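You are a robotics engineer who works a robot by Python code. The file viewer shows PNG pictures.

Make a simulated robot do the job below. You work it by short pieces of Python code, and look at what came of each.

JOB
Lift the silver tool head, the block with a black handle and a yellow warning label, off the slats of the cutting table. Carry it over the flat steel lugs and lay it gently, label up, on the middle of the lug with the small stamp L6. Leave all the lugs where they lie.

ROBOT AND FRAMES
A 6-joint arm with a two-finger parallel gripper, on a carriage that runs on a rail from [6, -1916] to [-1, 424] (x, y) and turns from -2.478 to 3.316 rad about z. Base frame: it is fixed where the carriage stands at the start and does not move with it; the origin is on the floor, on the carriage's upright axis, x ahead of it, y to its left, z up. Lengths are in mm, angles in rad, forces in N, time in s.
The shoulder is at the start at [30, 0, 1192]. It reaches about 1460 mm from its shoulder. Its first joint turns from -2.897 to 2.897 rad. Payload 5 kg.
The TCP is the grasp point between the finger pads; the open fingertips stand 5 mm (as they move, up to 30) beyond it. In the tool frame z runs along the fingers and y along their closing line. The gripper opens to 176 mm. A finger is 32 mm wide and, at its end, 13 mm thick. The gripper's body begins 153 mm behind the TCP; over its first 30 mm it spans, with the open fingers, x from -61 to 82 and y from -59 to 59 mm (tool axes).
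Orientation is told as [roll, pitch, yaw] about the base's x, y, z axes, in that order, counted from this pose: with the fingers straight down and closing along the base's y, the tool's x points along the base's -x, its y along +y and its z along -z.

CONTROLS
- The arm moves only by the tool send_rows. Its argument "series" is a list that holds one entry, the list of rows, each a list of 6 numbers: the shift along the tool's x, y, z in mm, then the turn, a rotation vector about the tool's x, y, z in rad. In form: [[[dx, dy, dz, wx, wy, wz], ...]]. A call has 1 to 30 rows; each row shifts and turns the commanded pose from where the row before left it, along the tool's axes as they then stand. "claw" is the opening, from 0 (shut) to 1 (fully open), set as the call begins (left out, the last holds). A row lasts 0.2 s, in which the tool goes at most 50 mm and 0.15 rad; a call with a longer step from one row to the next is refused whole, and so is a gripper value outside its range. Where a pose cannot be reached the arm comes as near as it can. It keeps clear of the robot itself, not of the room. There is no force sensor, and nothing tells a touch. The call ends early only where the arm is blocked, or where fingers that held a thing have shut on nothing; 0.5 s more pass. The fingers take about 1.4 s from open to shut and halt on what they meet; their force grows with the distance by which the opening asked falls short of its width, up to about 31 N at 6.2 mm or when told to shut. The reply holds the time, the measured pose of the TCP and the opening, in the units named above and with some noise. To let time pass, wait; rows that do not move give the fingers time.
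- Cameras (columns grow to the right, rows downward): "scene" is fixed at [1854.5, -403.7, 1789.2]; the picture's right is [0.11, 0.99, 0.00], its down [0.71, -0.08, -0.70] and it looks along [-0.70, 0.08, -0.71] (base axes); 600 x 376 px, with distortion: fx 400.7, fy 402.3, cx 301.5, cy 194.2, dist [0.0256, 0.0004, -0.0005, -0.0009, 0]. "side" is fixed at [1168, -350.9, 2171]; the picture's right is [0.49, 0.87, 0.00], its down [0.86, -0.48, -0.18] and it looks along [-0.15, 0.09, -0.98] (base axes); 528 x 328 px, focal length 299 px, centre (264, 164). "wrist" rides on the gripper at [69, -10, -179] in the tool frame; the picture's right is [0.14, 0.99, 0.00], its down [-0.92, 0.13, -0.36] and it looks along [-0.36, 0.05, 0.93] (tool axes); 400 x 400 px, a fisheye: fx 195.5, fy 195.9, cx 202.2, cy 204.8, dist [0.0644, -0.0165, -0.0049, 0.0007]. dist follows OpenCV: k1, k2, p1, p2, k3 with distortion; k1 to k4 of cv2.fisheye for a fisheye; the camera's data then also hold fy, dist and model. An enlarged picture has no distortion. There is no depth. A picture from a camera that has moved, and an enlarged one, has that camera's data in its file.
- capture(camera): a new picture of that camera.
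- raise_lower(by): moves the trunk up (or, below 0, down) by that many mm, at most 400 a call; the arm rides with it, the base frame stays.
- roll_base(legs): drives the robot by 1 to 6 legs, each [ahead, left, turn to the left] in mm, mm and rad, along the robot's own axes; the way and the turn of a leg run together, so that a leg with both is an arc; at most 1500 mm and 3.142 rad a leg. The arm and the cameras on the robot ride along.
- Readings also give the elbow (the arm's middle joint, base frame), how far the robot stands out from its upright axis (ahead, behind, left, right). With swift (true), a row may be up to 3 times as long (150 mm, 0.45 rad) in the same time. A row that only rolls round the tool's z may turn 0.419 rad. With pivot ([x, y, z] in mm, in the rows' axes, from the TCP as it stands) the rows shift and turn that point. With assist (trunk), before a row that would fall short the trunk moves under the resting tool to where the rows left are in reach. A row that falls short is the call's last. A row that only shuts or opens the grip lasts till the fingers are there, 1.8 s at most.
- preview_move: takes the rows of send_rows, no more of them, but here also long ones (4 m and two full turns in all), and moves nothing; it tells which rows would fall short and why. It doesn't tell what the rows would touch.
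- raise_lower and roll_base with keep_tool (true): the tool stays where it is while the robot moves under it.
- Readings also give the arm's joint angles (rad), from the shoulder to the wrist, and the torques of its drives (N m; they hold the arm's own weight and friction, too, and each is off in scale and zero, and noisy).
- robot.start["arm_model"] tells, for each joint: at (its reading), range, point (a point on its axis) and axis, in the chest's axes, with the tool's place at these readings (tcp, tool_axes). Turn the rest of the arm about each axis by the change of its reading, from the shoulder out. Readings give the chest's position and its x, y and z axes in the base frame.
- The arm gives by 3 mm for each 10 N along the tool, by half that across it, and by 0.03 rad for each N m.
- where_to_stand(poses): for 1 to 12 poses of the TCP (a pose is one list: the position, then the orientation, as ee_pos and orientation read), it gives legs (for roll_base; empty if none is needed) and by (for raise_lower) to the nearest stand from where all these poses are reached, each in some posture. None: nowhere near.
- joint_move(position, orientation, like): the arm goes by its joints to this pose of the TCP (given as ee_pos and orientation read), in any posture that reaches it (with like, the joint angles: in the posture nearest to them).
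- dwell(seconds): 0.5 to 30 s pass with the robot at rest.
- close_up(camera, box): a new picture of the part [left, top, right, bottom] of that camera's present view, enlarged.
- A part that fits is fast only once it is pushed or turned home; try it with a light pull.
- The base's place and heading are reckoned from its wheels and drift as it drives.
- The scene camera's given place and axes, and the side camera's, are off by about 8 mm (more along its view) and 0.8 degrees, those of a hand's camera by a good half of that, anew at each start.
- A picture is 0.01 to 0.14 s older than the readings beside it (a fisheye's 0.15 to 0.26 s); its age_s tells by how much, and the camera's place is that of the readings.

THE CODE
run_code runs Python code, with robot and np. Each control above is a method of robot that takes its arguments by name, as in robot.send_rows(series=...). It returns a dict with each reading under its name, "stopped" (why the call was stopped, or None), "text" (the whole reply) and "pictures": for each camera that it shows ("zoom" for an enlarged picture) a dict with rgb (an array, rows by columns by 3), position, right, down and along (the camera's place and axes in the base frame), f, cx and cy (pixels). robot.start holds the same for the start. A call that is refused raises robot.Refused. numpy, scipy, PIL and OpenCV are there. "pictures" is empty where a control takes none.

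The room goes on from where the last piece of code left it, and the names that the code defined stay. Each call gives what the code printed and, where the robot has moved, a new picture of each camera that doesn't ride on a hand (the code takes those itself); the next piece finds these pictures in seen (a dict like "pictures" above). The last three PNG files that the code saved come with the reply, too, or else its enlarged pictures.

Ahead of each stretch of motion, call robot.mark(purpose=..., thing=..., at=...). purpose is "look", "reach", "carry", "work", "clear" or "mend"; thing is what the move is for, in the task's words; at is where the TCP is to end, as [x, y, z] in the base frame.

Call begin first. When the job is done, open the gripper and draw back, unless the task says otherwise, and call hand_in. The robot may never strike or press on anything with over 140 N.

Request:
begin()

```text
The code runs in /workdir/runs/start0.
time_s: 0.0
ee_pos: [600.1, -276.3, 1132.7]
orientation: [0.0, 0.0, 0.0]
opening: 175.8
joint angles: [0.454, 0.375, 0.0, 2.019, 0.0, 0.749, -0.454]
joint torques: [1.15, -45.47, 2.68, -18.5, -0.78, -0.45, -0.92]
elbow: [280.3, -123.0, 1779.6]
trunk travel left (down, up): [-159.0, 191.0]
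robot x, y, heading: [3.2, 2.2, -0.001]
stands out: [669.0, 247.0, 654.0, 2146.0]
chest position: [-0.0, 0.2, 1191.3]
chest axes: [[1.0, 0.0, 0.0], [0.0, 1.0, 0.0], [0.0, 0.0, 1.0]]
at 0 s; pictures: scene, side
```

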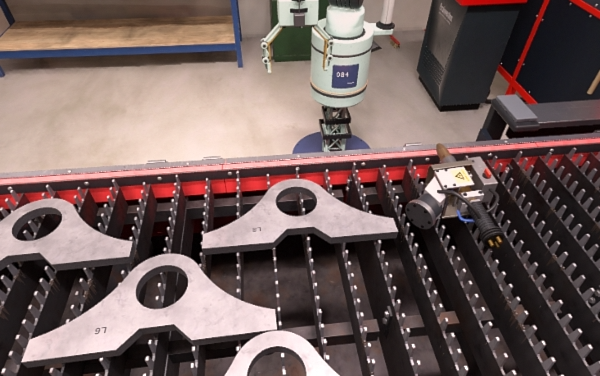

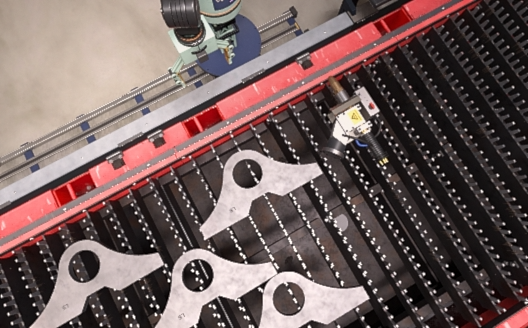

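```python
from PIL import Image
import json
print(robot.start.keys())
print(robot.start['arm_model'])
print(robot.start['text'])
def save(p,name):
    Image.fromarray(np.asarray(p['rgb']).astype(np.uint8)).save(name)
def meta(p): return {k:v for k,v in p.items() if k!='rgb'}
for k,p in robot.start['pictures'].items(): print(k,meta(p))
z1=robot.close_up(camera='scene',box=[390,130,530,260])['pictures']['zoom']; save(z1,'z1.png'); print(meta(z1),z1['rgb'].shape)
z2=robot.close_up(camera='side',box=[305,70,405,175])['pictures']['zoom']; save(z2,'z2.png'); print(meta(z2),z2['rgb'].shape)
z3=robot.close_up(camera='scene',box=[0,170,410,376])['pictures']['zoom']; save(z3,'z3.png')
```

```text
dict_keys(['stopped', 'text', 'time_s', 'ee_pos', 'orientation', 'opening', 'joint angles', 'joint torques', 'elbow', 'trunk travel left (down, up)', 'robot x, y, heading', 'stands out', 'chest position', 'chest axes', 'pictures', 'arm_model'])
{'at': [0.45361, 0.37455, 0.0, 2.01865, 0.0, 0.7484, -0.45361], 'range': [[-2.86234, 2.86234], [-1.46608, 2.05949], [0.0, 0.0], [0.03491, 2.56563], [-2.86234, 2.86234], [-2.00713, 2.00713], [-3.00197, 3.00197]], 'point': [[30.0, 0.0, -178.0], [30.0, 0.0, 0.0], [94.1, -31.2, 181.4], [281.3, -122.5, 588.1], [403.0, -181.8, 508.4], [598.7, -277.2, 274.0], [598.7, -277.2, 204.0]], 'axis': [[0.0, 0.0, -1.0], [0.4382, 0.8989, 0.0], [0.0, 0.0, 0.0], [0.4382, 0.8989, 0.0], [0.6116, -0.2982, -0.7328], [0.4382, 0.8989, 0.0], [0.0, -0.0001, -1.0]], 'slides': [False, False, False, False, False, False, False], 'tcp': [598.7, -277.2, -59.0], 'tool_axes': [[-1.0, -0.0001, 0.0], [-0.0001, 1.0, -0.0001], [0.0, -0.0001, -1.0]]}
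time_s: 0.0
ee_pos: [600.1, -276.3, 1132.7]
orientation: [0.0, 0.0, 0.0]
opening: 175.8
joint angles: [0.454, 0.375, 0.0, 2.019, 0.0, 0.749, -0.454]
joint torques: [1.15, -45.47, 2.68, -18.5, -0.78, -0.45, -0.92]
elbow: [280.3, -123.0, 1779.6]
trunk travel left (down, up): [-159.0, 191.0]
robot x, y, heading: [3.2, 2.2, -0.001]
stands out: [669.0, 247.0, 654.0, 2146.0]
chest position: [-0.0, 0.2, 1191.3]
chest axes: [[1.0, 0.0, 0.0], [0.0, 1.0, 0.0], [0.0, 0.0, 1.0]]
scene {'position': array([1854.5, -403.7, 1789.2]), 'right': array([0.1077, 0.9942, 0.    ]), 'down': array([ 0.7076, -0.0766, -0.7025]), 'along': array([-0.6984,  0.0756, -0.7117]), 'f': 400.7, 'cx': 301.5, 'cy': 194.2, 'fy': 402.3, 'dist': array([ 0.0256,  0.0004, -0.0005, -0.0009,  0.    ]), 'model': 'radial', 'age_s': 0.03}
wrist {'position': array([ 530.5, -285.5, 1313.1]), 'right': array([-1.381e-01,  9.904e-01,  5.000e-04]), 'down': array([0.923 , 0.1284, 0.3628]), 'along': array([ 0.3594,  0.0506, -0.9318]), 'f': 195.5, 'cx': 202.2, 'cy': 204.8, 'fy': 195.9, 'dist': array([ 0.0644, -0.0165, -0.0049,  0.0007]), 'model': 'fisheye', 'age_s': 0.168}
side {'position': array([1168. , -350.9, 2171. ]), 'right': array([0.488 , 0.8728, 0.    ]), 'down': array([ 0.8593, -0.4805, -0.1753]), 'along': array([-0.153 ,  0.0855, -0.9845]), 'f': 298.7, 'cx': 264.0, 'cy': 164.0, 'age_s': 0.023}
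{'position': array([1854.5, -403.7, 1789.2]), 'right': array([0.1077, 0.9942, 0.    ]), 'down': array([ 0.7076, -0.0766, -0.7025]), 'along': array([-0.6984,  0.0756, -0.7117]), 'f': 1167.2, 'cx': -159.4, 'cy': 185.8, 'age_s': 0.03} (377, 600, 3)
{'position': array([1168. , -350.9, 2171. ]), 'right': array([0.488 , 0.8728, 0.    ]), 'down': array([ 0.8593, -0.4805, -0.1753]), 'along': array([-0.153 ,  0.0855, -0.9845]), 'f': 933.2, 'cx': -20.3, 'cy': 293.6, 'age_s': 0.023} (328, 528, 3)
at 0 s; pictures: z1.png, z2.png, z3.png
```

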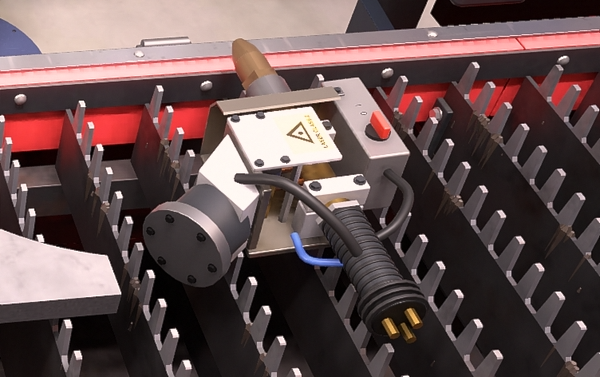

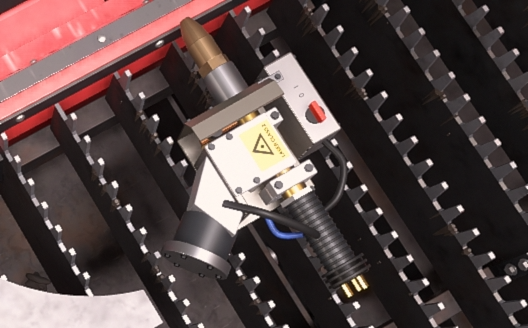

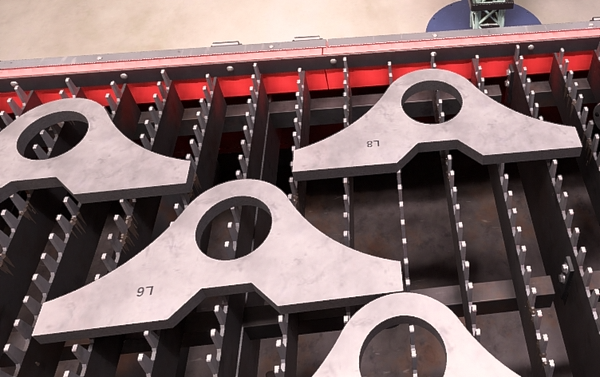

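```python
def zoom(cam,box,name=None):
    p=robot.close_up(camera=cam,box=box)['pictures']['zoom']
    if name: save(p,name)
    return p
ims=[]
for cam,box in [('scene',[70,310,130,350]),('scene',[228,210,288,250]),('side',[40,285,100,325]),('side',[205,190,265,230]),('side',[255,280,375,328]),('scene',[0,220,80,280])]:
    p=zoom(cam,box); ims.append(Image.fromarray(p['rgb']).resize((500,314)).rotate(180))
M=Image.new('RGB',(1000,942))
for i,im in enumerate(ims): M.paste(im,((i%2)*500,(i//2)*314))
M.save('stamps.png')
w=robot.capture(camera='wrist')['pictures']['wrist']; Image.fromarray(w['rgb']).resize((800,800),Image.LANCZOS).save('w.png')
zs=zoom('side',[20,130,390,328],'zs.png')
```

```text
at 0 s; pictures: stamps.png, w.png, zs.png
```

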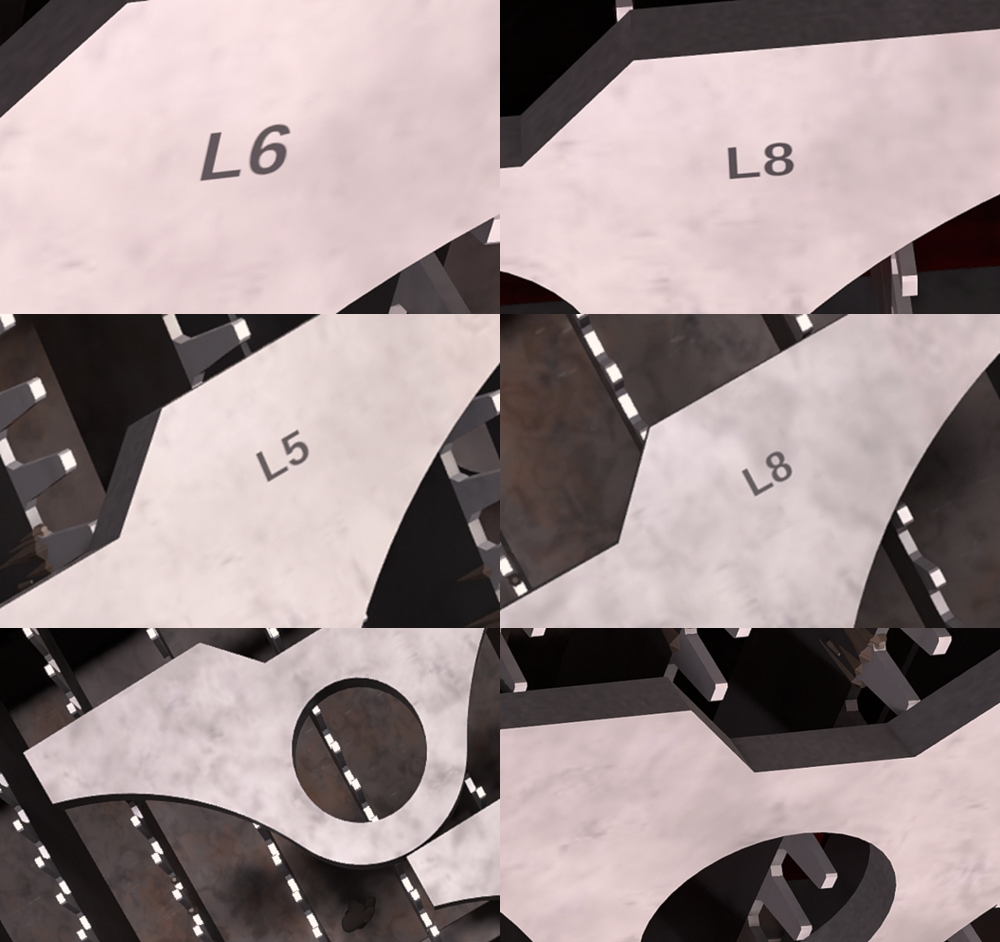

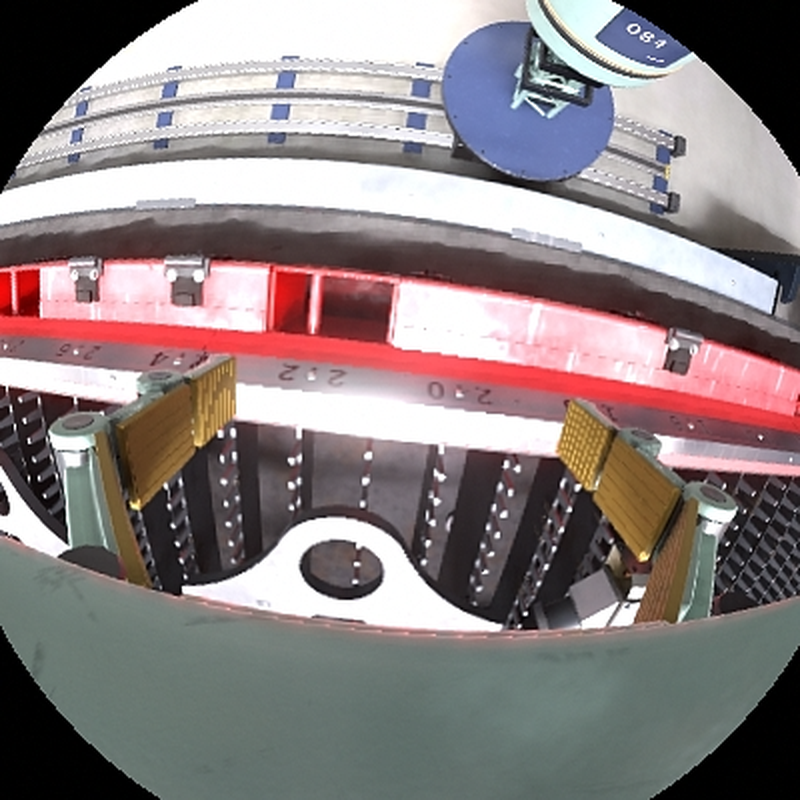

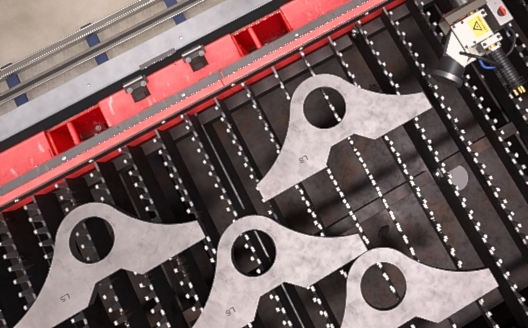

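```python
import cv2
from scipy.spatial.transform import Rotation as Rot
from PIL import ImageDraw
def ray(p,u,v):
    fy=p.get('fy',p['f']); K=np.array([[p['f'],0,p['cx']],[0,fy,p['cy']],[0,0,1.]])
    pt=np.array([[[u,v]]],float)
    if p.get('model')=='fisheye':
        x,y=(u-p['cx'])/p['f'],(v-p['cy'])/fy; td=np.hypot(x,y); t=td; k=p['dist']
        for _ in range(30): t=td/(1+k[0]*t**2+k[1]*t**4+k[2]*t**6+k[3]*t**8)
        d=np.sin(t)*(x*p['right']+y*p['down'])/max(td,1e-9)+np.cos(t)*p['along']
        return np.array(p['position'],float),d/np.linalg.norm(d)
    elif 'dist' in p: x,y=cv2.undistortPoints(pt,K,np.array(p['dist']))[0,0]
    else: x,y=(u-p['cx'])/p['f'],(v-p['cy'])/fy
    d=x*p['right']+y*p['down']+p['along']
    return np.array(p['position'],float),d/np.linalg.norm(d)
def proj(p,X):
    d=np.array(X,float)-p['position']; x,y,z=d@p['right'],d@p['down'],d@p['along']; fy=p.get('fy',p['f'])
    if p.get('model')=='fisheye':
        r=np.hypot(x,y); t=np.arctan2(r,z); k=p['dist']; td=t*(1+k[0]*t**2+k[1]*t**4+k[2]*t**6+k[3]*t**8)
        return np.array([p['cx']+p['f']*td*x/r,p['cy']+fy*td*y/r])
    x/=z;y/=z
    if 'dist' in p:
        k1,k2,p1,p2,k3=p['dist']; r2=x*x+y*y; s=1+k1*r2+k2*r2**2+k3*r2**3
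        x,y=x*s+2*p1*x*y+p2*(r2+2*x*x),y*s+p1*(r2+2*y*y)+2*p2*x*y
    return np.array([p['cx']+p['f']*x,p['cy']+fy*y])
def tri(*obs):
    A=np.zeros((3,3));b=np.zeros(3);R=[ray(p,*uv) for p,uv in obs]
    for o,d in R:
        M=np.eye(3)-np.outer(d,d);A+=M;b+=M@o
    X=np.linalg.solve(A,b)
    return X.round(1),[round(float(np.linalg.norm(np.cross(X-o,d))),1) for o,d in R]
def onz(p,uv,z):
    o,d=ray(p,*uv); return (o+d*(z-o[2])/d[2]).round(1)
def big(p,name,s=2,grid=None):
    im=Image.fromarray(p['rgb']); im=im.resize((im.width*s,im.height*s),Image.LANCZOS)
    im.save(name); return im
A=zoom('scene',[400,138,512,255]); B=zoom('side',[320,76,395,168])
big(A,'A.png');big(B,'B.png')
print(meta(A),meta(B))
```

```text
{'position': array([1854.5, -403.7, 1789.2]), 'right': array([0.1077, 0.9942, 0.    ]), 'down': array([ 0.7076, -0.0766, -0.7025]), 'along': array([-0.6984,  0.0756, -0.7117]), 'f': 1297.3, 'cx': -198.2, 'cy': 180.7, 'age_s': 0.03} {'position': array([1168. , -350.9, 2171. ]), 'right': array([0.488 , 0.8728, 0.    ]), 'down': array([ 0.8593, -0.4805, -0.1753]), 'along': array([-0.153 ,  0.0855, -0.9845]), 'f': 1065.0, 'cx': -69.3, 'cy': 313.7, 'age_s': 0.023}
at 0 s; pictures: A.png, B.png
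```

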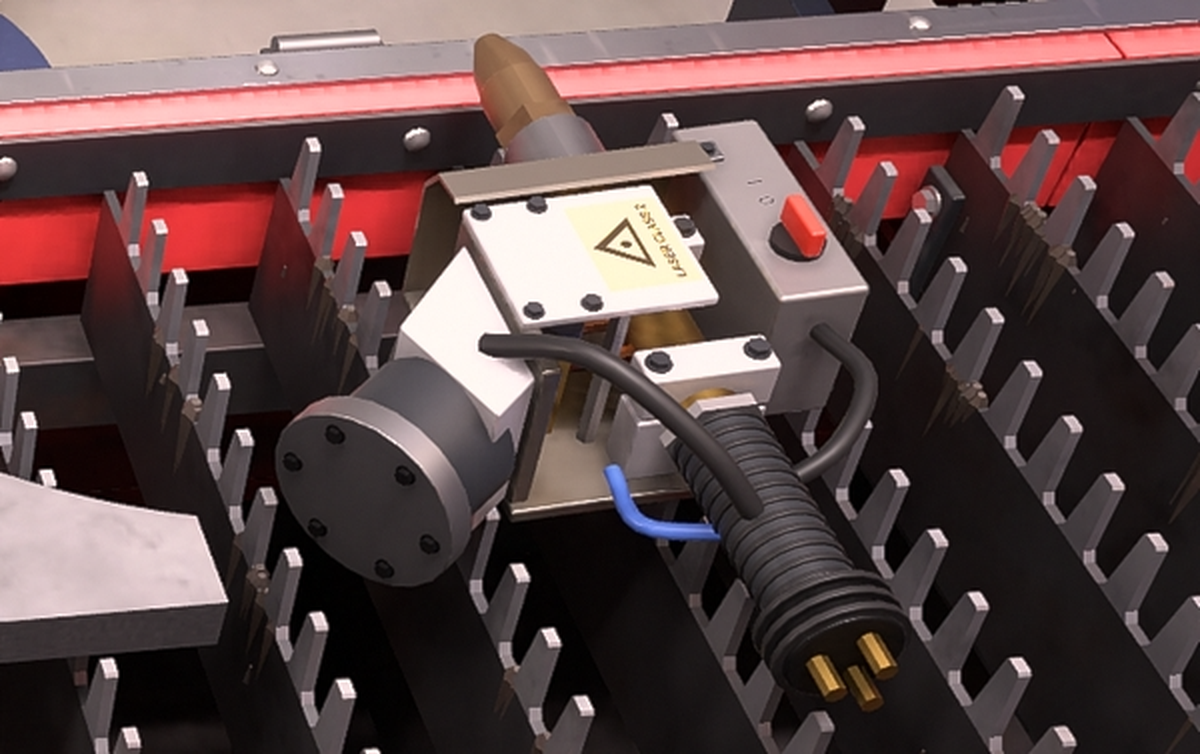

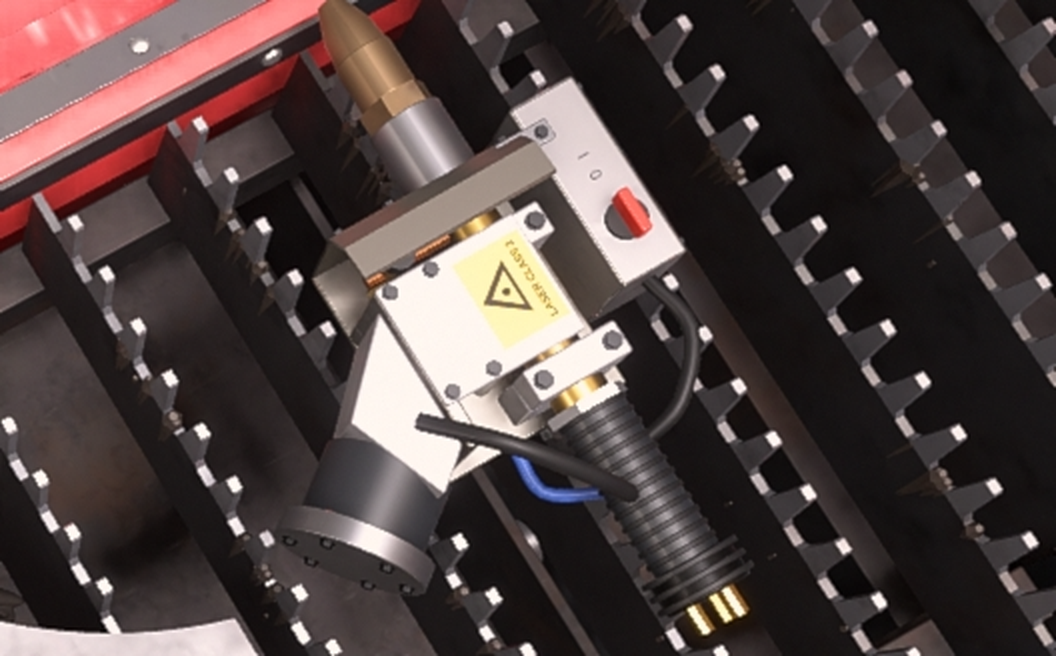

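```python
def h(uv,s=2): return ((uv[0]+.5)/s-.5,(uv[1]+.5)/s-.5)
F={'s1':((481,212),(390,292)),'s2':((537,204),(431,269)),'s3':((533,310),(453,391)),'s4':((592,301),(494,368)),
'dot':((626,244),(507,291)),'c1':((658,360),(544,379)),'c2':((757,347),(613,340)),'c3':((684,225),(535,219)),
'box_fr':((752,121),(571,77)),'box_br':((868,289),(686,251)),'box_bl':((781,298),(625,284)),'boxscrew':((709,149),(541,131)),
'pinL':((834,692),(703,630)),'pinR':((885,669),(740,612)),'nozzle':((488,40),(333,5)),'lugcorner':((197,517),(241,620)),
'plate_br':((718,299),(584,327)),'plate_fr':((651,186),(515,212)),'cable0':((484,344),(420,422)),'cable1':((755,512),(634,494)),
'wedge1':((466,249),(382,316)),'wedge2':((401,328),(352,420)),'wedge3':((499,416),(443,487)),
'fl_a':((335,434),(326,542)),'fl_b':((404,475),(386,568)),'fl_c':((292,461),(290,540)),'fl_d':((429,544),(408,590)),'fl_e':((384,568),(367,585)),'fl_f':((317,528),(310,562)),
'base_bl':((511,517),(453,481)),'rivet':((267,68),(140,46)),'rivet2':((416,139),(272,56))}
P={}
for k,(a,b) in F.items():
    P[k],e=tri((A,h(a)),(B,h(b))); print(k,P[k],e)
C=zoom('scene',[10,240,300,376]); D=zoom('side',[130,228,300,328])
big(C,'C.png');big(D,'D.png')
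```

```text
s1 [949.1 136.5 925.1] [4.1, 4.1]
s2 [949.3 164.8 928. ] [4.3, 4.3]
s3 [1021.3  136.1  927.1] [4.1, 4.1]
s4 [1021.5  164.1  930.4] [4.1, 4.1]
dot [984.  196.7 929.8] [4.6, 4.6]
c1 [1039.4  197.6  904.8] [4.4, 4.4]
c2 [1039.4  246.2  908.5] [4.7, 4.7]
c3 [949.2 247.8 905.8] [4.6, 4.6]
box_fr [881.7 312.7 912.4] [6.4, 6.4]
box_br [1013.7  312.   916.1] [5.5, 5.5]
box_bl [1013.1  268.9  913.8] [5.4, 5.4]
boxscrew [903.6 277.5 914.7] [4.8, 4.8]
pinL [1220.4  210.5  877.8] [2.7, 2.7]
pinR [1221.2  229.   892.7] [3.5, 3.5]
nozzle [755.3 224.6 874.2] [6.5, 6.5]
lugcorner [1074.8  -31.3  858.7] [4.0, 4.0]
plate_br [1026.1  225.3  929.9] [4.5, 4.5]
plate_fr [943.2 227.2 929. ] [5.7, 5.7]
cable0 [1026.3  114.2  911.5] [4.2, 4.2]
cable1 [1127.3  212.1  892.1] [4.4, 4.4]
wedge1 [956.9 130.6 907.8] [4.4, 4.4]
wedge2 [1004.1   81.8  903.8] [3.7, 3.7]
wedge3 [1067.4  107.8  905.1] [3.6, 3.6]
fl_a [1061.3   31.6  894.8] [2.7, 2.7]
fl_b [1093.3   53.8  898.5] [2.8, 2.8]
fl_c [1046.3   22.4  860.7] [3.1, 3.1]
fl_d [1109.9   67.9  867.2] [3.3, 3.3]
fl_e [1092.9   59.2  830.6] [2.7, 2.7]
fl_f [1061.9   36.2  827.4] [2.6, 2.6]
base_bl [1059.8  142.2  821.1] [7.6, 7.6]
rivet [699.  122.  817.1] [5.0, 5.0]
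rivet2 [740.2 206.6 789.4] [6.0, 6.0]
at 0 s; pictures: C.png, D.png
```

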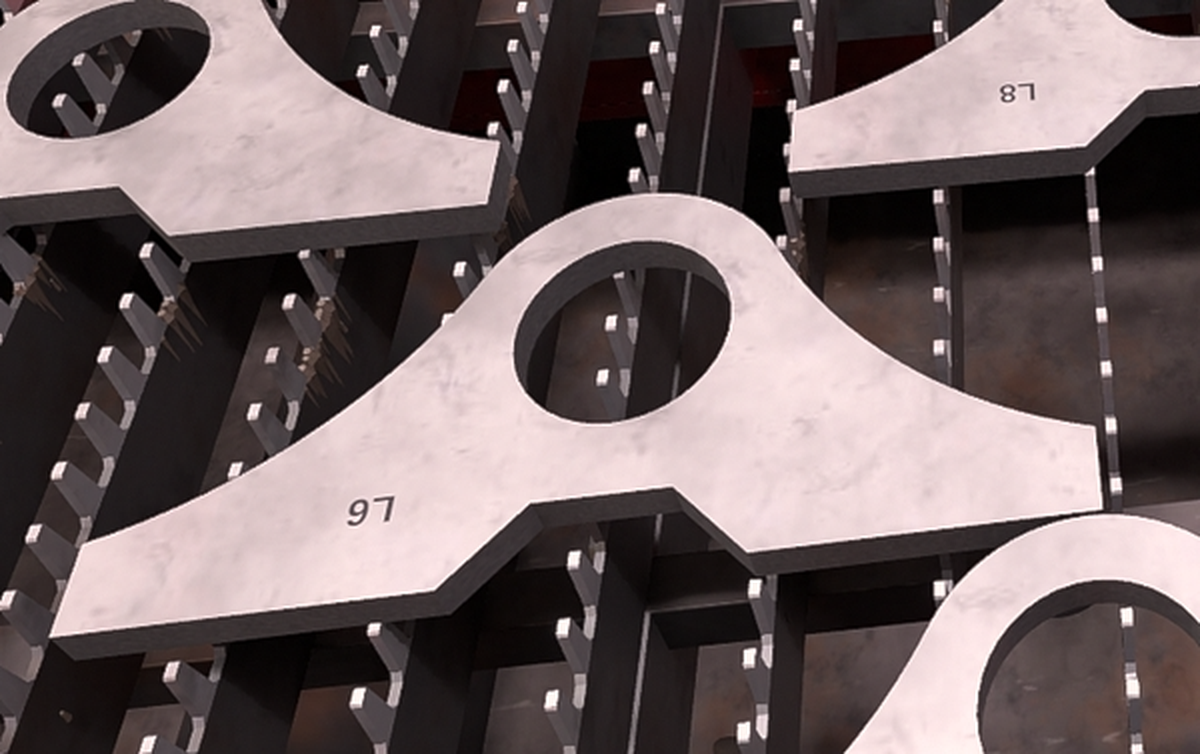

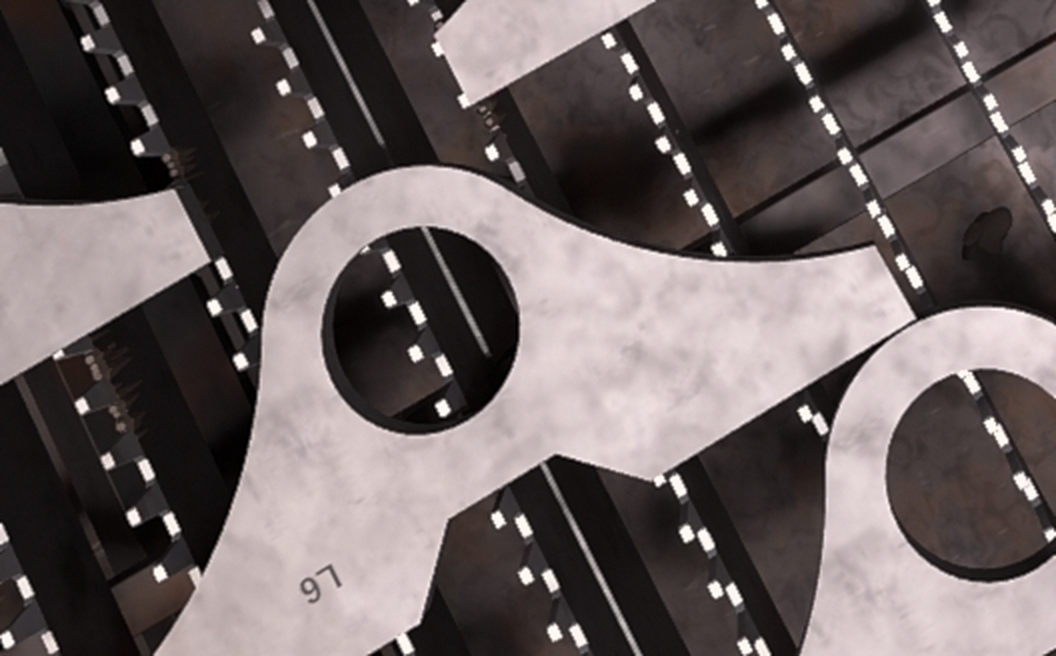

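```python
G={'L6_r1':((1095,427),(873,246)),'L6_r2':((1102,508),(916,319)),'L6_n1':((748,552),(655,481)),'L6_n2':((672,487),(555,454)),
'L6_n3':((529,504),(448,520)),'L6_n4':((436,590),(420,623)),'L6_stamp':((371,510),(321,583)),
'L5_r1':((499,142),(175,190)),'L5_r2':((488,204),(211,261)),'L8_l1':((793,111),(436,35)),'L8_l2':((790,172),(472,105))}
for k,(a,b) in G.items():
    P[k],e=tri((C,h(a)),(D,h(b))); print(k,P[k],e)
E=zoom('scene',[245,0,365,80]); Fz=zoom('side',[160,20,260,95])
big(E,'E.png');big(Fz,'F.png')
```

```text
L6_r1 [1343.  -416.8  861.4] [0.9, 0.9]
L6_r2 [1397.4 -415.2  865.9] [0.2, 0.2]
L6_n1 [1402.  -616.7  865.6] [0.1, 0.1]
L6_n2 [1355.2 -666.3  862.1] [1.0, 1.0]
L6_n3 [1357.1 -747.5  862.2] [0.5, 0.5]
L6_n4 [1404.1 -791.2  862.8] [1.4, 1.4]
L6_stamp [1350.9 -838.1  862.1] [0.4, 0.4]
L5_r1 [1079.  -815.6  858.1] [0.1, 0.1]
L5_r2 [1132.8 -813.5  858.8] [0.7, 0.7]
L8_l1 [1073.8 -613.1  858.9] [0.2, 0.2]
L8_l2 [1127.8 -612.3  859. ] [0.4, 0.4]
at 0 s; pictures: E.png, F.png
```

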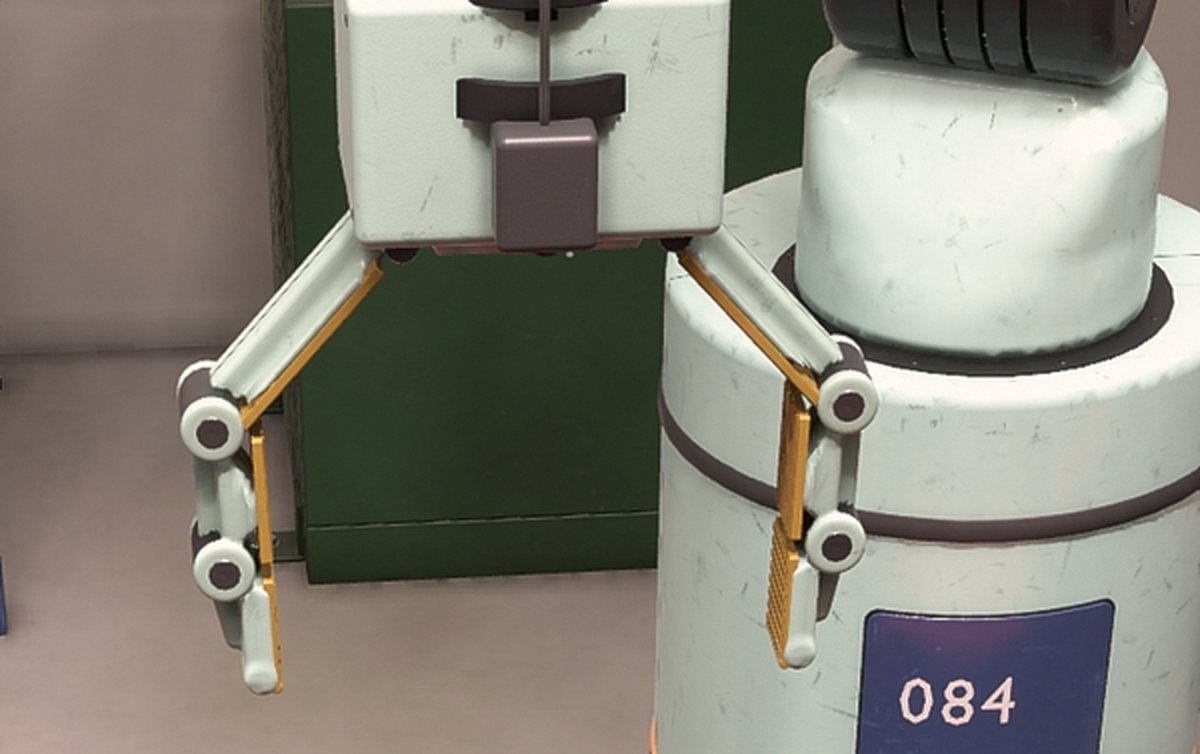

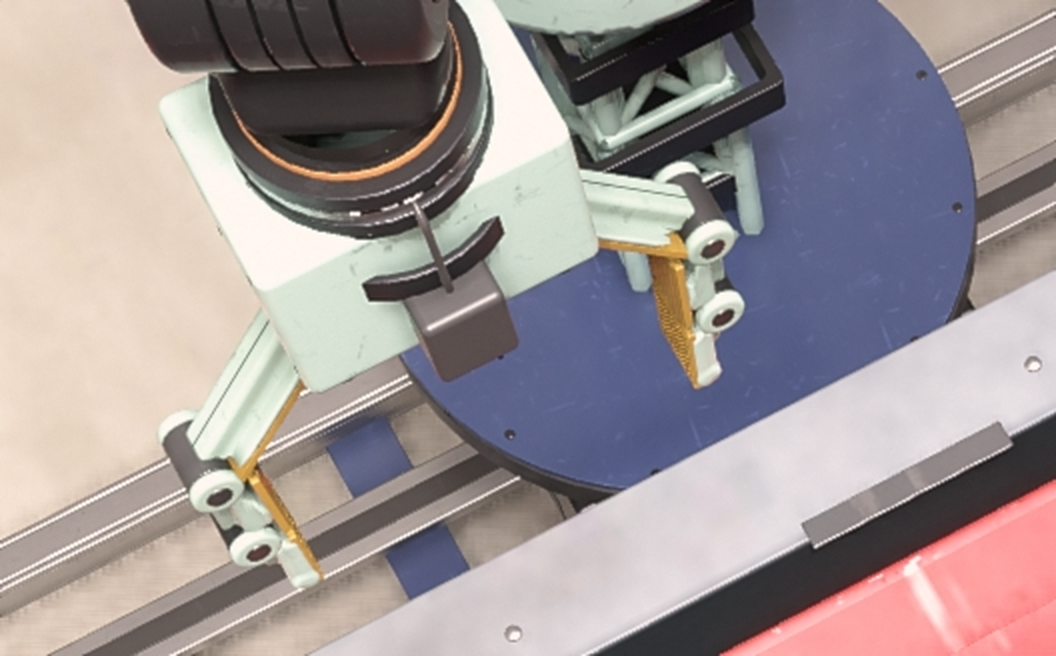

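```python
H={'tipL':((281,690),(322,581)),'tipR':((783,666),(697,387)),'jL1':((212,432),(218,494)),'jL2':((224,574),(258,552)),'jR1':((849,405),(712,247)),'jR2':((837,548),(723,317))}
for k,(a,b) in H.items():
    P[k],e=tri((E,h(a)),(Fz,h(b))); print(k,P[k],e)
I1=zoom('scene',[270,170,410,260]); I2=zoom('side',[225,140,335,215])
big(I1,'I1.png');big(I2,'I2.png')
W0=zoom('wrist',[60,170,330,330]); big(W0,'W0.png'); print(meta(W0))
```

```text
tipL [ 595.  -369.9 1101.7] [0.3, 0.3]
tipR [ 592.7 -185.9 1099.3] [2.3, 2.3]
jL1 [ 592.9 -388.  1197.5] [0.4, 0.4]
jL2 [ 594.4 -387.  1146.6] [0.7, 0.7]
jR1 [ 593.5 -166.9 1196.4] [2.4, 2.4]
jR2 [ 593.8 -168.4 1144.4] [2.6, 2.6]
{'position': array([ 530.5, -285.5, 1313.1]), 'right': array([-1.381e-01,  9.904e-01,  5.000e-04]), 'down': array([0.923 , 0.1284, 0.3628]), 'along': array([ 0.3594,  0.0506, -0.9318]), 'f': 213.4, 'cx': 215.0, 'cy': 127.8, 'age_s': 0.168}
at 0 s; pictures: I1.png, I2.png, W0.png
```

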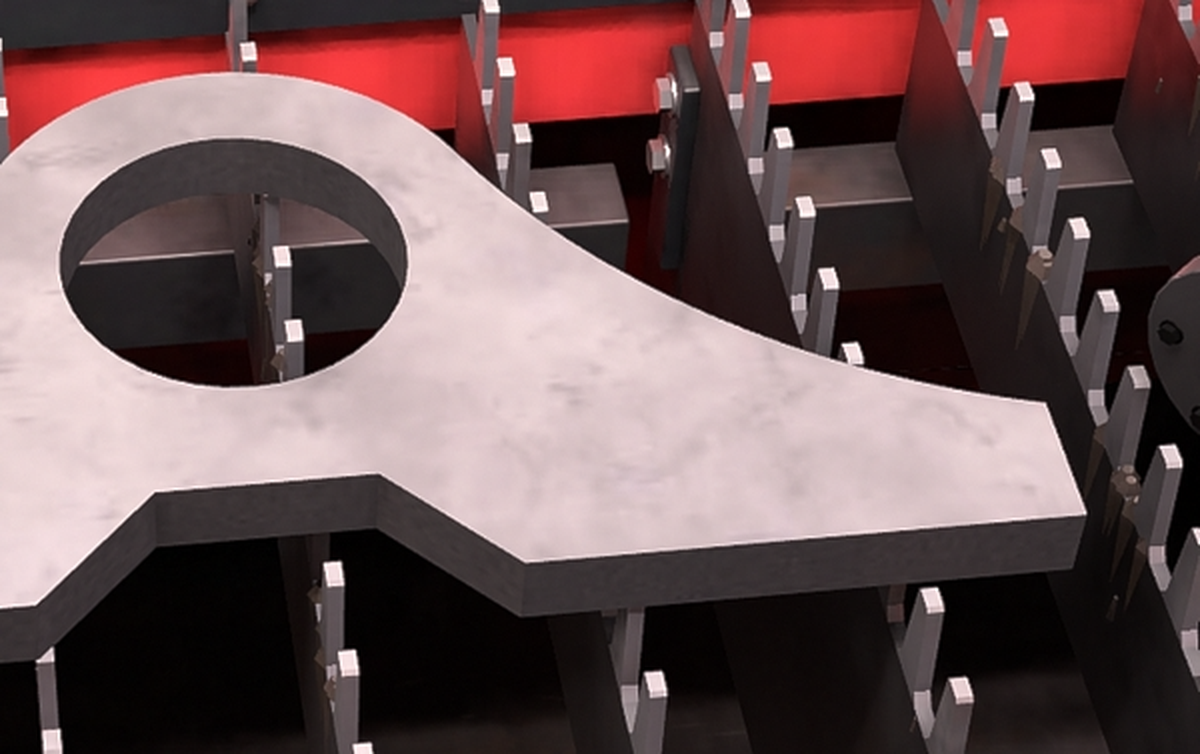

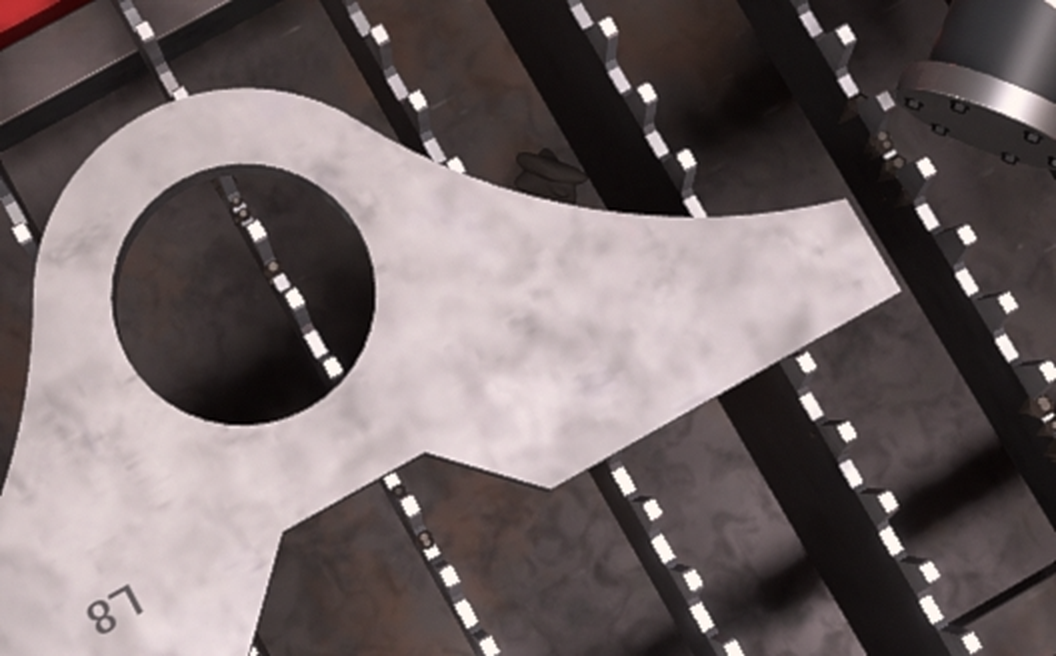

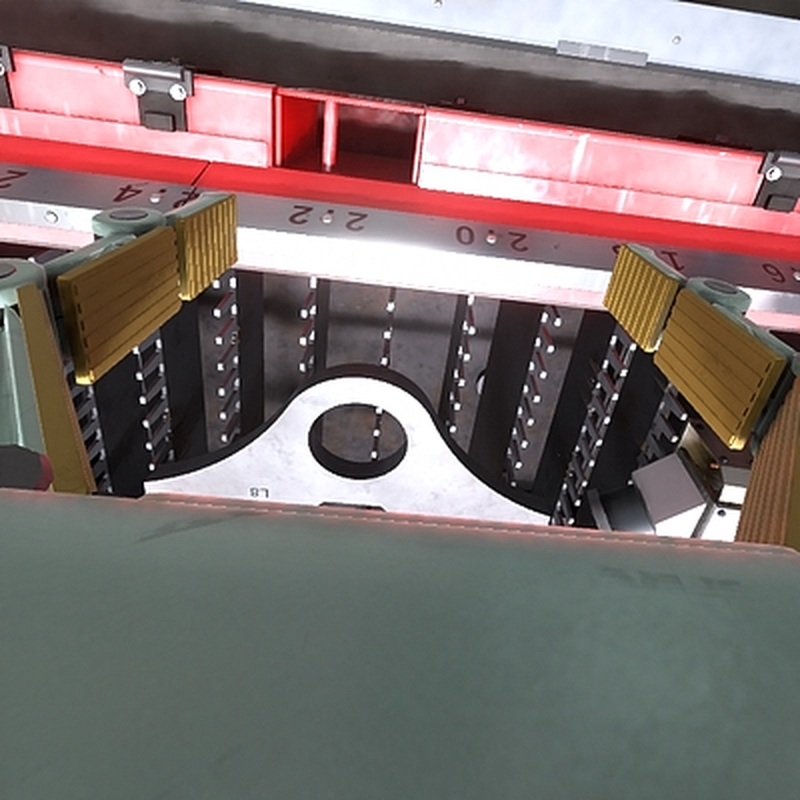

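```python
from scipy.optimize import least_squares
OBS=[]  # (name, cam, pic, uv, sigma_px)
for k,(a,b) in F.items():
    if k in('nozzle','base_bl','cable0','cable1','pinL','pinR','plate_fr'): continue
    OBS+= [(k,'scene',A,h(a),.7),(k,'side',B,h(b),.7)]
for k,(a,b) in G.items(): OBS+= [(k,'scene',C,h(a),.6),(k,'side',D,h(b),.6)]
for k,(a,b) in H.items(): OBS+= [(k,'scene',E,h(a),1.2),(k,'side',Fz,h(b),1.2)]
J={'lugcorner':((1046,403),(846,200)),'L8_r2':((1085,512),(900,292)),'L8_n1':((526,563),(550,488)),'L8_n2':((379,474),(425,452)),'L8_n3':((156,492),(284,531))}
for k,(a,b) in J.items(): OBS+= [(k,'scene',I1,h(a),.6),(k,'side',I2,h(b),.6)]
T={'t1':((283,256),(257,230)),'t2':((294,330),(295,298)),'t3':((655,683),(653,509)),'t4':((931,599),(806,362)),'t5':((960,689),(847,431)),'t6':((1169,455),(966,234)),'t7':((1138,376),(925,167))}
for k,(a,b) in T.items(): print(k,tri((I1,h(a)),(I2,h(b))))
OBS+=[('L8_stamp','scene',C,h((1018,93)),.7),('L8_stamp','side',I2,h((115,609)),1.2),('L8_stamp','wrist',W0,h((259,492)),.7),
('L8_l1','wrist',W0,h((144,481)),.8),('s1','wrist',W0,h((722,511)),1.),
('gr1','side',Fz,h((513,633)),.7),('gr1','wrist',W0,h((438,2)),.7),('gr2','side',Fz,h((1033,364)),.7),('gr2','wrist',W0,h((676,40)),.7),
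('tipL','wrist',W0,h((236,263)),1.5),('tipR','wrist',W0,h((604,307)),1.5)]
R0=np.diag([-1.,1,-1])
def Rof(o): return Rot.from_euler('xyz',o).as_matrix()@R0
def corr(p,cam,c):
    q=dict(p); d=c[cam]
    Rc=np.array([p['right'],p['down'],p['along']]).T
    U,_,Vt=np.linalg.svd(Rc); Rc=U@Vt
    q['position']=p['position']+Rc@d[:3]
    Rn=Rc@Rot.from_rotvec(d[3:]).as_matrix()
    q['right'],q['down'],q['along']=Rn.T
    return q
ee0=np.array(robot.start['ee_pos'])
KN=[('tipL',ee0+[16,-88,-5],[2,1.5,2]),('tipR',ee0+[16,88,-5],[2,1.5,2])]
LEVEL=[k for k in list(G)+list(J)+['L8_stamp']]
EXTRA=[]
def BA():
    names=sorted({o[0] for o in OBS}); idx={n:i for i,n in enumerate(names)}
    kn={k:v for k,v,_ in KN}
    X0=[]
    for n in names:
        ob=[(o[2],o[3]) for o in OBS if o[0]==n]
        X0.append(kn[n] if n in kn else tri(*ob)[0] if len(ob)>1 else onz(*ob[0],870))
    def un(x): return {'scene':x[:6],'side':x[6:12],'wrist':x[12:18]},x[18],x[19:].reshape(-1,3)
    sig=np.array([5,5,9,.009,.009,.009]*2+[3,3,4,.005,.005,.005])
    def res(x):
        c,zl,X=un(x); r=list(x[:18]/sig); cache={}
        for n,cam,p,uv,s in OBS:
            if id(p) not in cache: cache[id(p)]=corr(p,cam,c)
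            r+=list((proj(cache[id(p)],X[idx[n]])-uv)/s)
        for n,v,s in KN: r+=list((X[idx[n]]-v)/s)
        for n in LEVEL: r.append((X[idx[n]][2]-zl)/.7)
        for f in EXTRA: r+=list(f({n:X[i] for n,i in idx.items()}))
        return np.array(r)
    x0=np.r_[np.zeros(18),865,np.ravel(X0)]
    s=least_squares(res,x0,x_scale=np.r_[sig,np.ones(len(x0)-18)*3],loss='soft_l1',f_scale=2)
    c,zl,X=un(s.x); cov=np.linalg.inv(s.jac.T@s.jac); sd=np.sqrt(np.diag(cov))
    r=res(s.x)
    bad=[(o[0],o[1],r[18+2*i:20+2*i].round(1)) for i,o in enumerate(OBS) if np.abs(r[18+2*i:20+2*i]).max()>2]
    print('cost',s.cost,'n',len(r),'bad',bad); print({k:v.round(4) for k,v in c.items()}); print('lug z',zl,sd[18])
    return c,zl,{n:X[i].round(1) for n,i in idx.items()},{n:sd[19+3*i:22+3*i].round(1) for n,i in idx.items()}
np.set_printoptions(suppress=True,linewidth=150)
cal,zl,Q,SD=BA()
for n in Q: print(n,Q[n],SD[n])
```

```text
t1 (array([ 933.3, -300.2,  820. ]), [1.4, 1.4])
t2 (array([ 974.8, -300.4,  821.5]), [1.5, 1.5])
t3 (array([1160.5, -193.2,  826.6]), [1.5, 1.5])
t4 (array([1133.6,  -86.4,  825.3]), [2.1, 2.1])
t5 (array([1174.6,  -86.4,  826.5]), [2.0, 2.0])
t6 (array([1117.6,    1.8,  876.2]), [7.0, 7.0])
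t7 (array([1078.1,    2.3,  874.3]), [6.9, 6.9])
cost 23.22268381003323 n 251 bad [('lugcorner', 'side', array([-3.6, -0.3]))]
{'scene': array([-1.7319,  3.8259,  0.113 ,  0.0123,  0.0059, -0.0024]), 'side': array([ 3.7964, -3.9399, 11.4063, -0.004 ,  0.    , -0.0039]), 'wrist': array([-0.8093, -0.6861, -1.3482, -0.0008,  0.0067,  0.0042])}
lug z 878.5179865085505 2.356008217510615
L5_r1 [1084.5 -801.   878.5] [3.2 3.3 2.4]
L5_r2 [1137.1 -799.2  878.5] [3.4 3.3 2.4]
L6_n1 [1400.  -607.6  878.8] [4.1 3.2 2.5]
L6_n2 [1354.6 -655.5  878.5] [3.9 3.2 2.5]
L6_n3 [1356.7 -735.2  878.5] [4.  3.5 2.5]
L6_n4 [1403.1 -778.   878.6] [4.2 3.7 2.5]
L6_r1 [1342.  -410.4  878.2] [3.7 2.6 2.5]
L6_r2 [1394.9 -409.1  878.8] [3.9 2.7 2.5]
L6_stamp [1350.9 -824.   878.5] [4.1 3.8 2.5]
L8_l1 [1078.3 -603.1  878.6] [2.9 2.5 2.4]
L8_l2 [1131.4 -602.3  878.5] [3.1 2.6 2.4]
L8_n1 [1129.4 -233.2  878.1] [2.8 2.  2.4]
L8_n2 [1084.1 -278.4  878.3] [2.7 1.8 2.4]
L8_n3 [1084.3 -357.6  878.4] [2.7 1.9 2.4]
L8_r2 [1128.5  -34.   878.8] [2.9 2.4 2.4]
L8_stamp [1077.7 -447.3  878.5] [2.8 2.1 2.4]
box_bl [1017.4  261.4  935.4] [3.1 3.3 2.7]
box_br [1018.   303.9  937.7] [3.1 3.5 2.8]
box_fr [890.2 302.4 937.6] [2.9 3.4 2.7]
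boxscrew [911.7 268.4 939.5] [2.9 3.3 2.7]
c1 [1043.1  191.9  925.9] [3.  3.1 2.7]
c2 [1043.   239.6  929.6] [3.1 3.3 2.8]
c3 [955.7 239.9 929.5] [2.9 3.2 2.7]
dot [989.2 190.3 951.6] [2.9 3.  2.6]
fl_a [1064.7   29.3  915.4] [2.9 2.5 2.7]
fl_b [1095.7   51.4  918.1] [3.  2.6 2.7]
fl_c [1050.2   19.9  882.7] [2.8 2.4 2.8]
fl_d [1112.    65.2  887.4] [3.1 2.7 2.8]
fl_e [1095.6   56.5  852.5] [3.  2.7 2.9]
fl_f [1065.6   33.6  850.2] [2.9 2.5 2.9]
gr1 [ 400.3 -285.2  545.3] [ 4.7  1.9 11. ]
gr2 [399.8 104.7 546.3] [ 4.6  3.9 10.2]
jL1 [ 615.1 -383.5 1221.5] [2.3 1.4 2.1]
jL2 [ 616.3 -382.4 1171.9] [2.3 1.4 2.2]
jR1 [ 615.8 -169.  1221.7] [2.3 1.5 2.1]
jR2 [ 615.9 -170.2 1170.9] [2.4 1.5 2.2]
lugcorner [1076.5  -33.4  878.5] [2.8 2.2 2.4]
plate_br [1030.1  219.   950.7] [3.  3.2 2.7]
rivet [715.8 113.5 850.8] [2.7 2.6 3. ]
rivet2 [754.9 196.4 822.8] [2.9 3.  3.2]
s1 [955.  131.4 947.3] [2.6 2.6 2.5]
s2 [955.7 158.6 950.8] [2.7 2.8 2.6]
s3 [1025.5  131.3  947.9] [2.9 2.8 2.6]
s4 [1025.7  158.9  951.2] [2.9 2.9 2.6]
tipL [ 616.6 -365.3 1128. ] [1.5 1.2 1.5]
tipR [ 615.9 -187.4 1128. ] [1.5 1.2 1.5]
wedge1 [963.1 125.2 931. ] [2.7 2.7 2.7]
wedge2 [1009.    77.8  925.7] [2.8 2.6 2.7]
wedge3 [1070.4  104.   925.3] [3.  2.7 2.7]
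at 0 s; pictures: none, as the robot has not moved
```

```python
A2=zoom('scene',[410,152,505,214]); A3=zoom('scene',[412,186,510,252]); B2=zoom('side',[322,86,392,141])
big(A2,'A2.png');big(A3,'A3.png');big(B2,'B2.png')
print(A2['f'],B2['f'])
```

```text
2445.5 1781.5
at 0 s; pictures: A2.png, A3.png, B2.png
```

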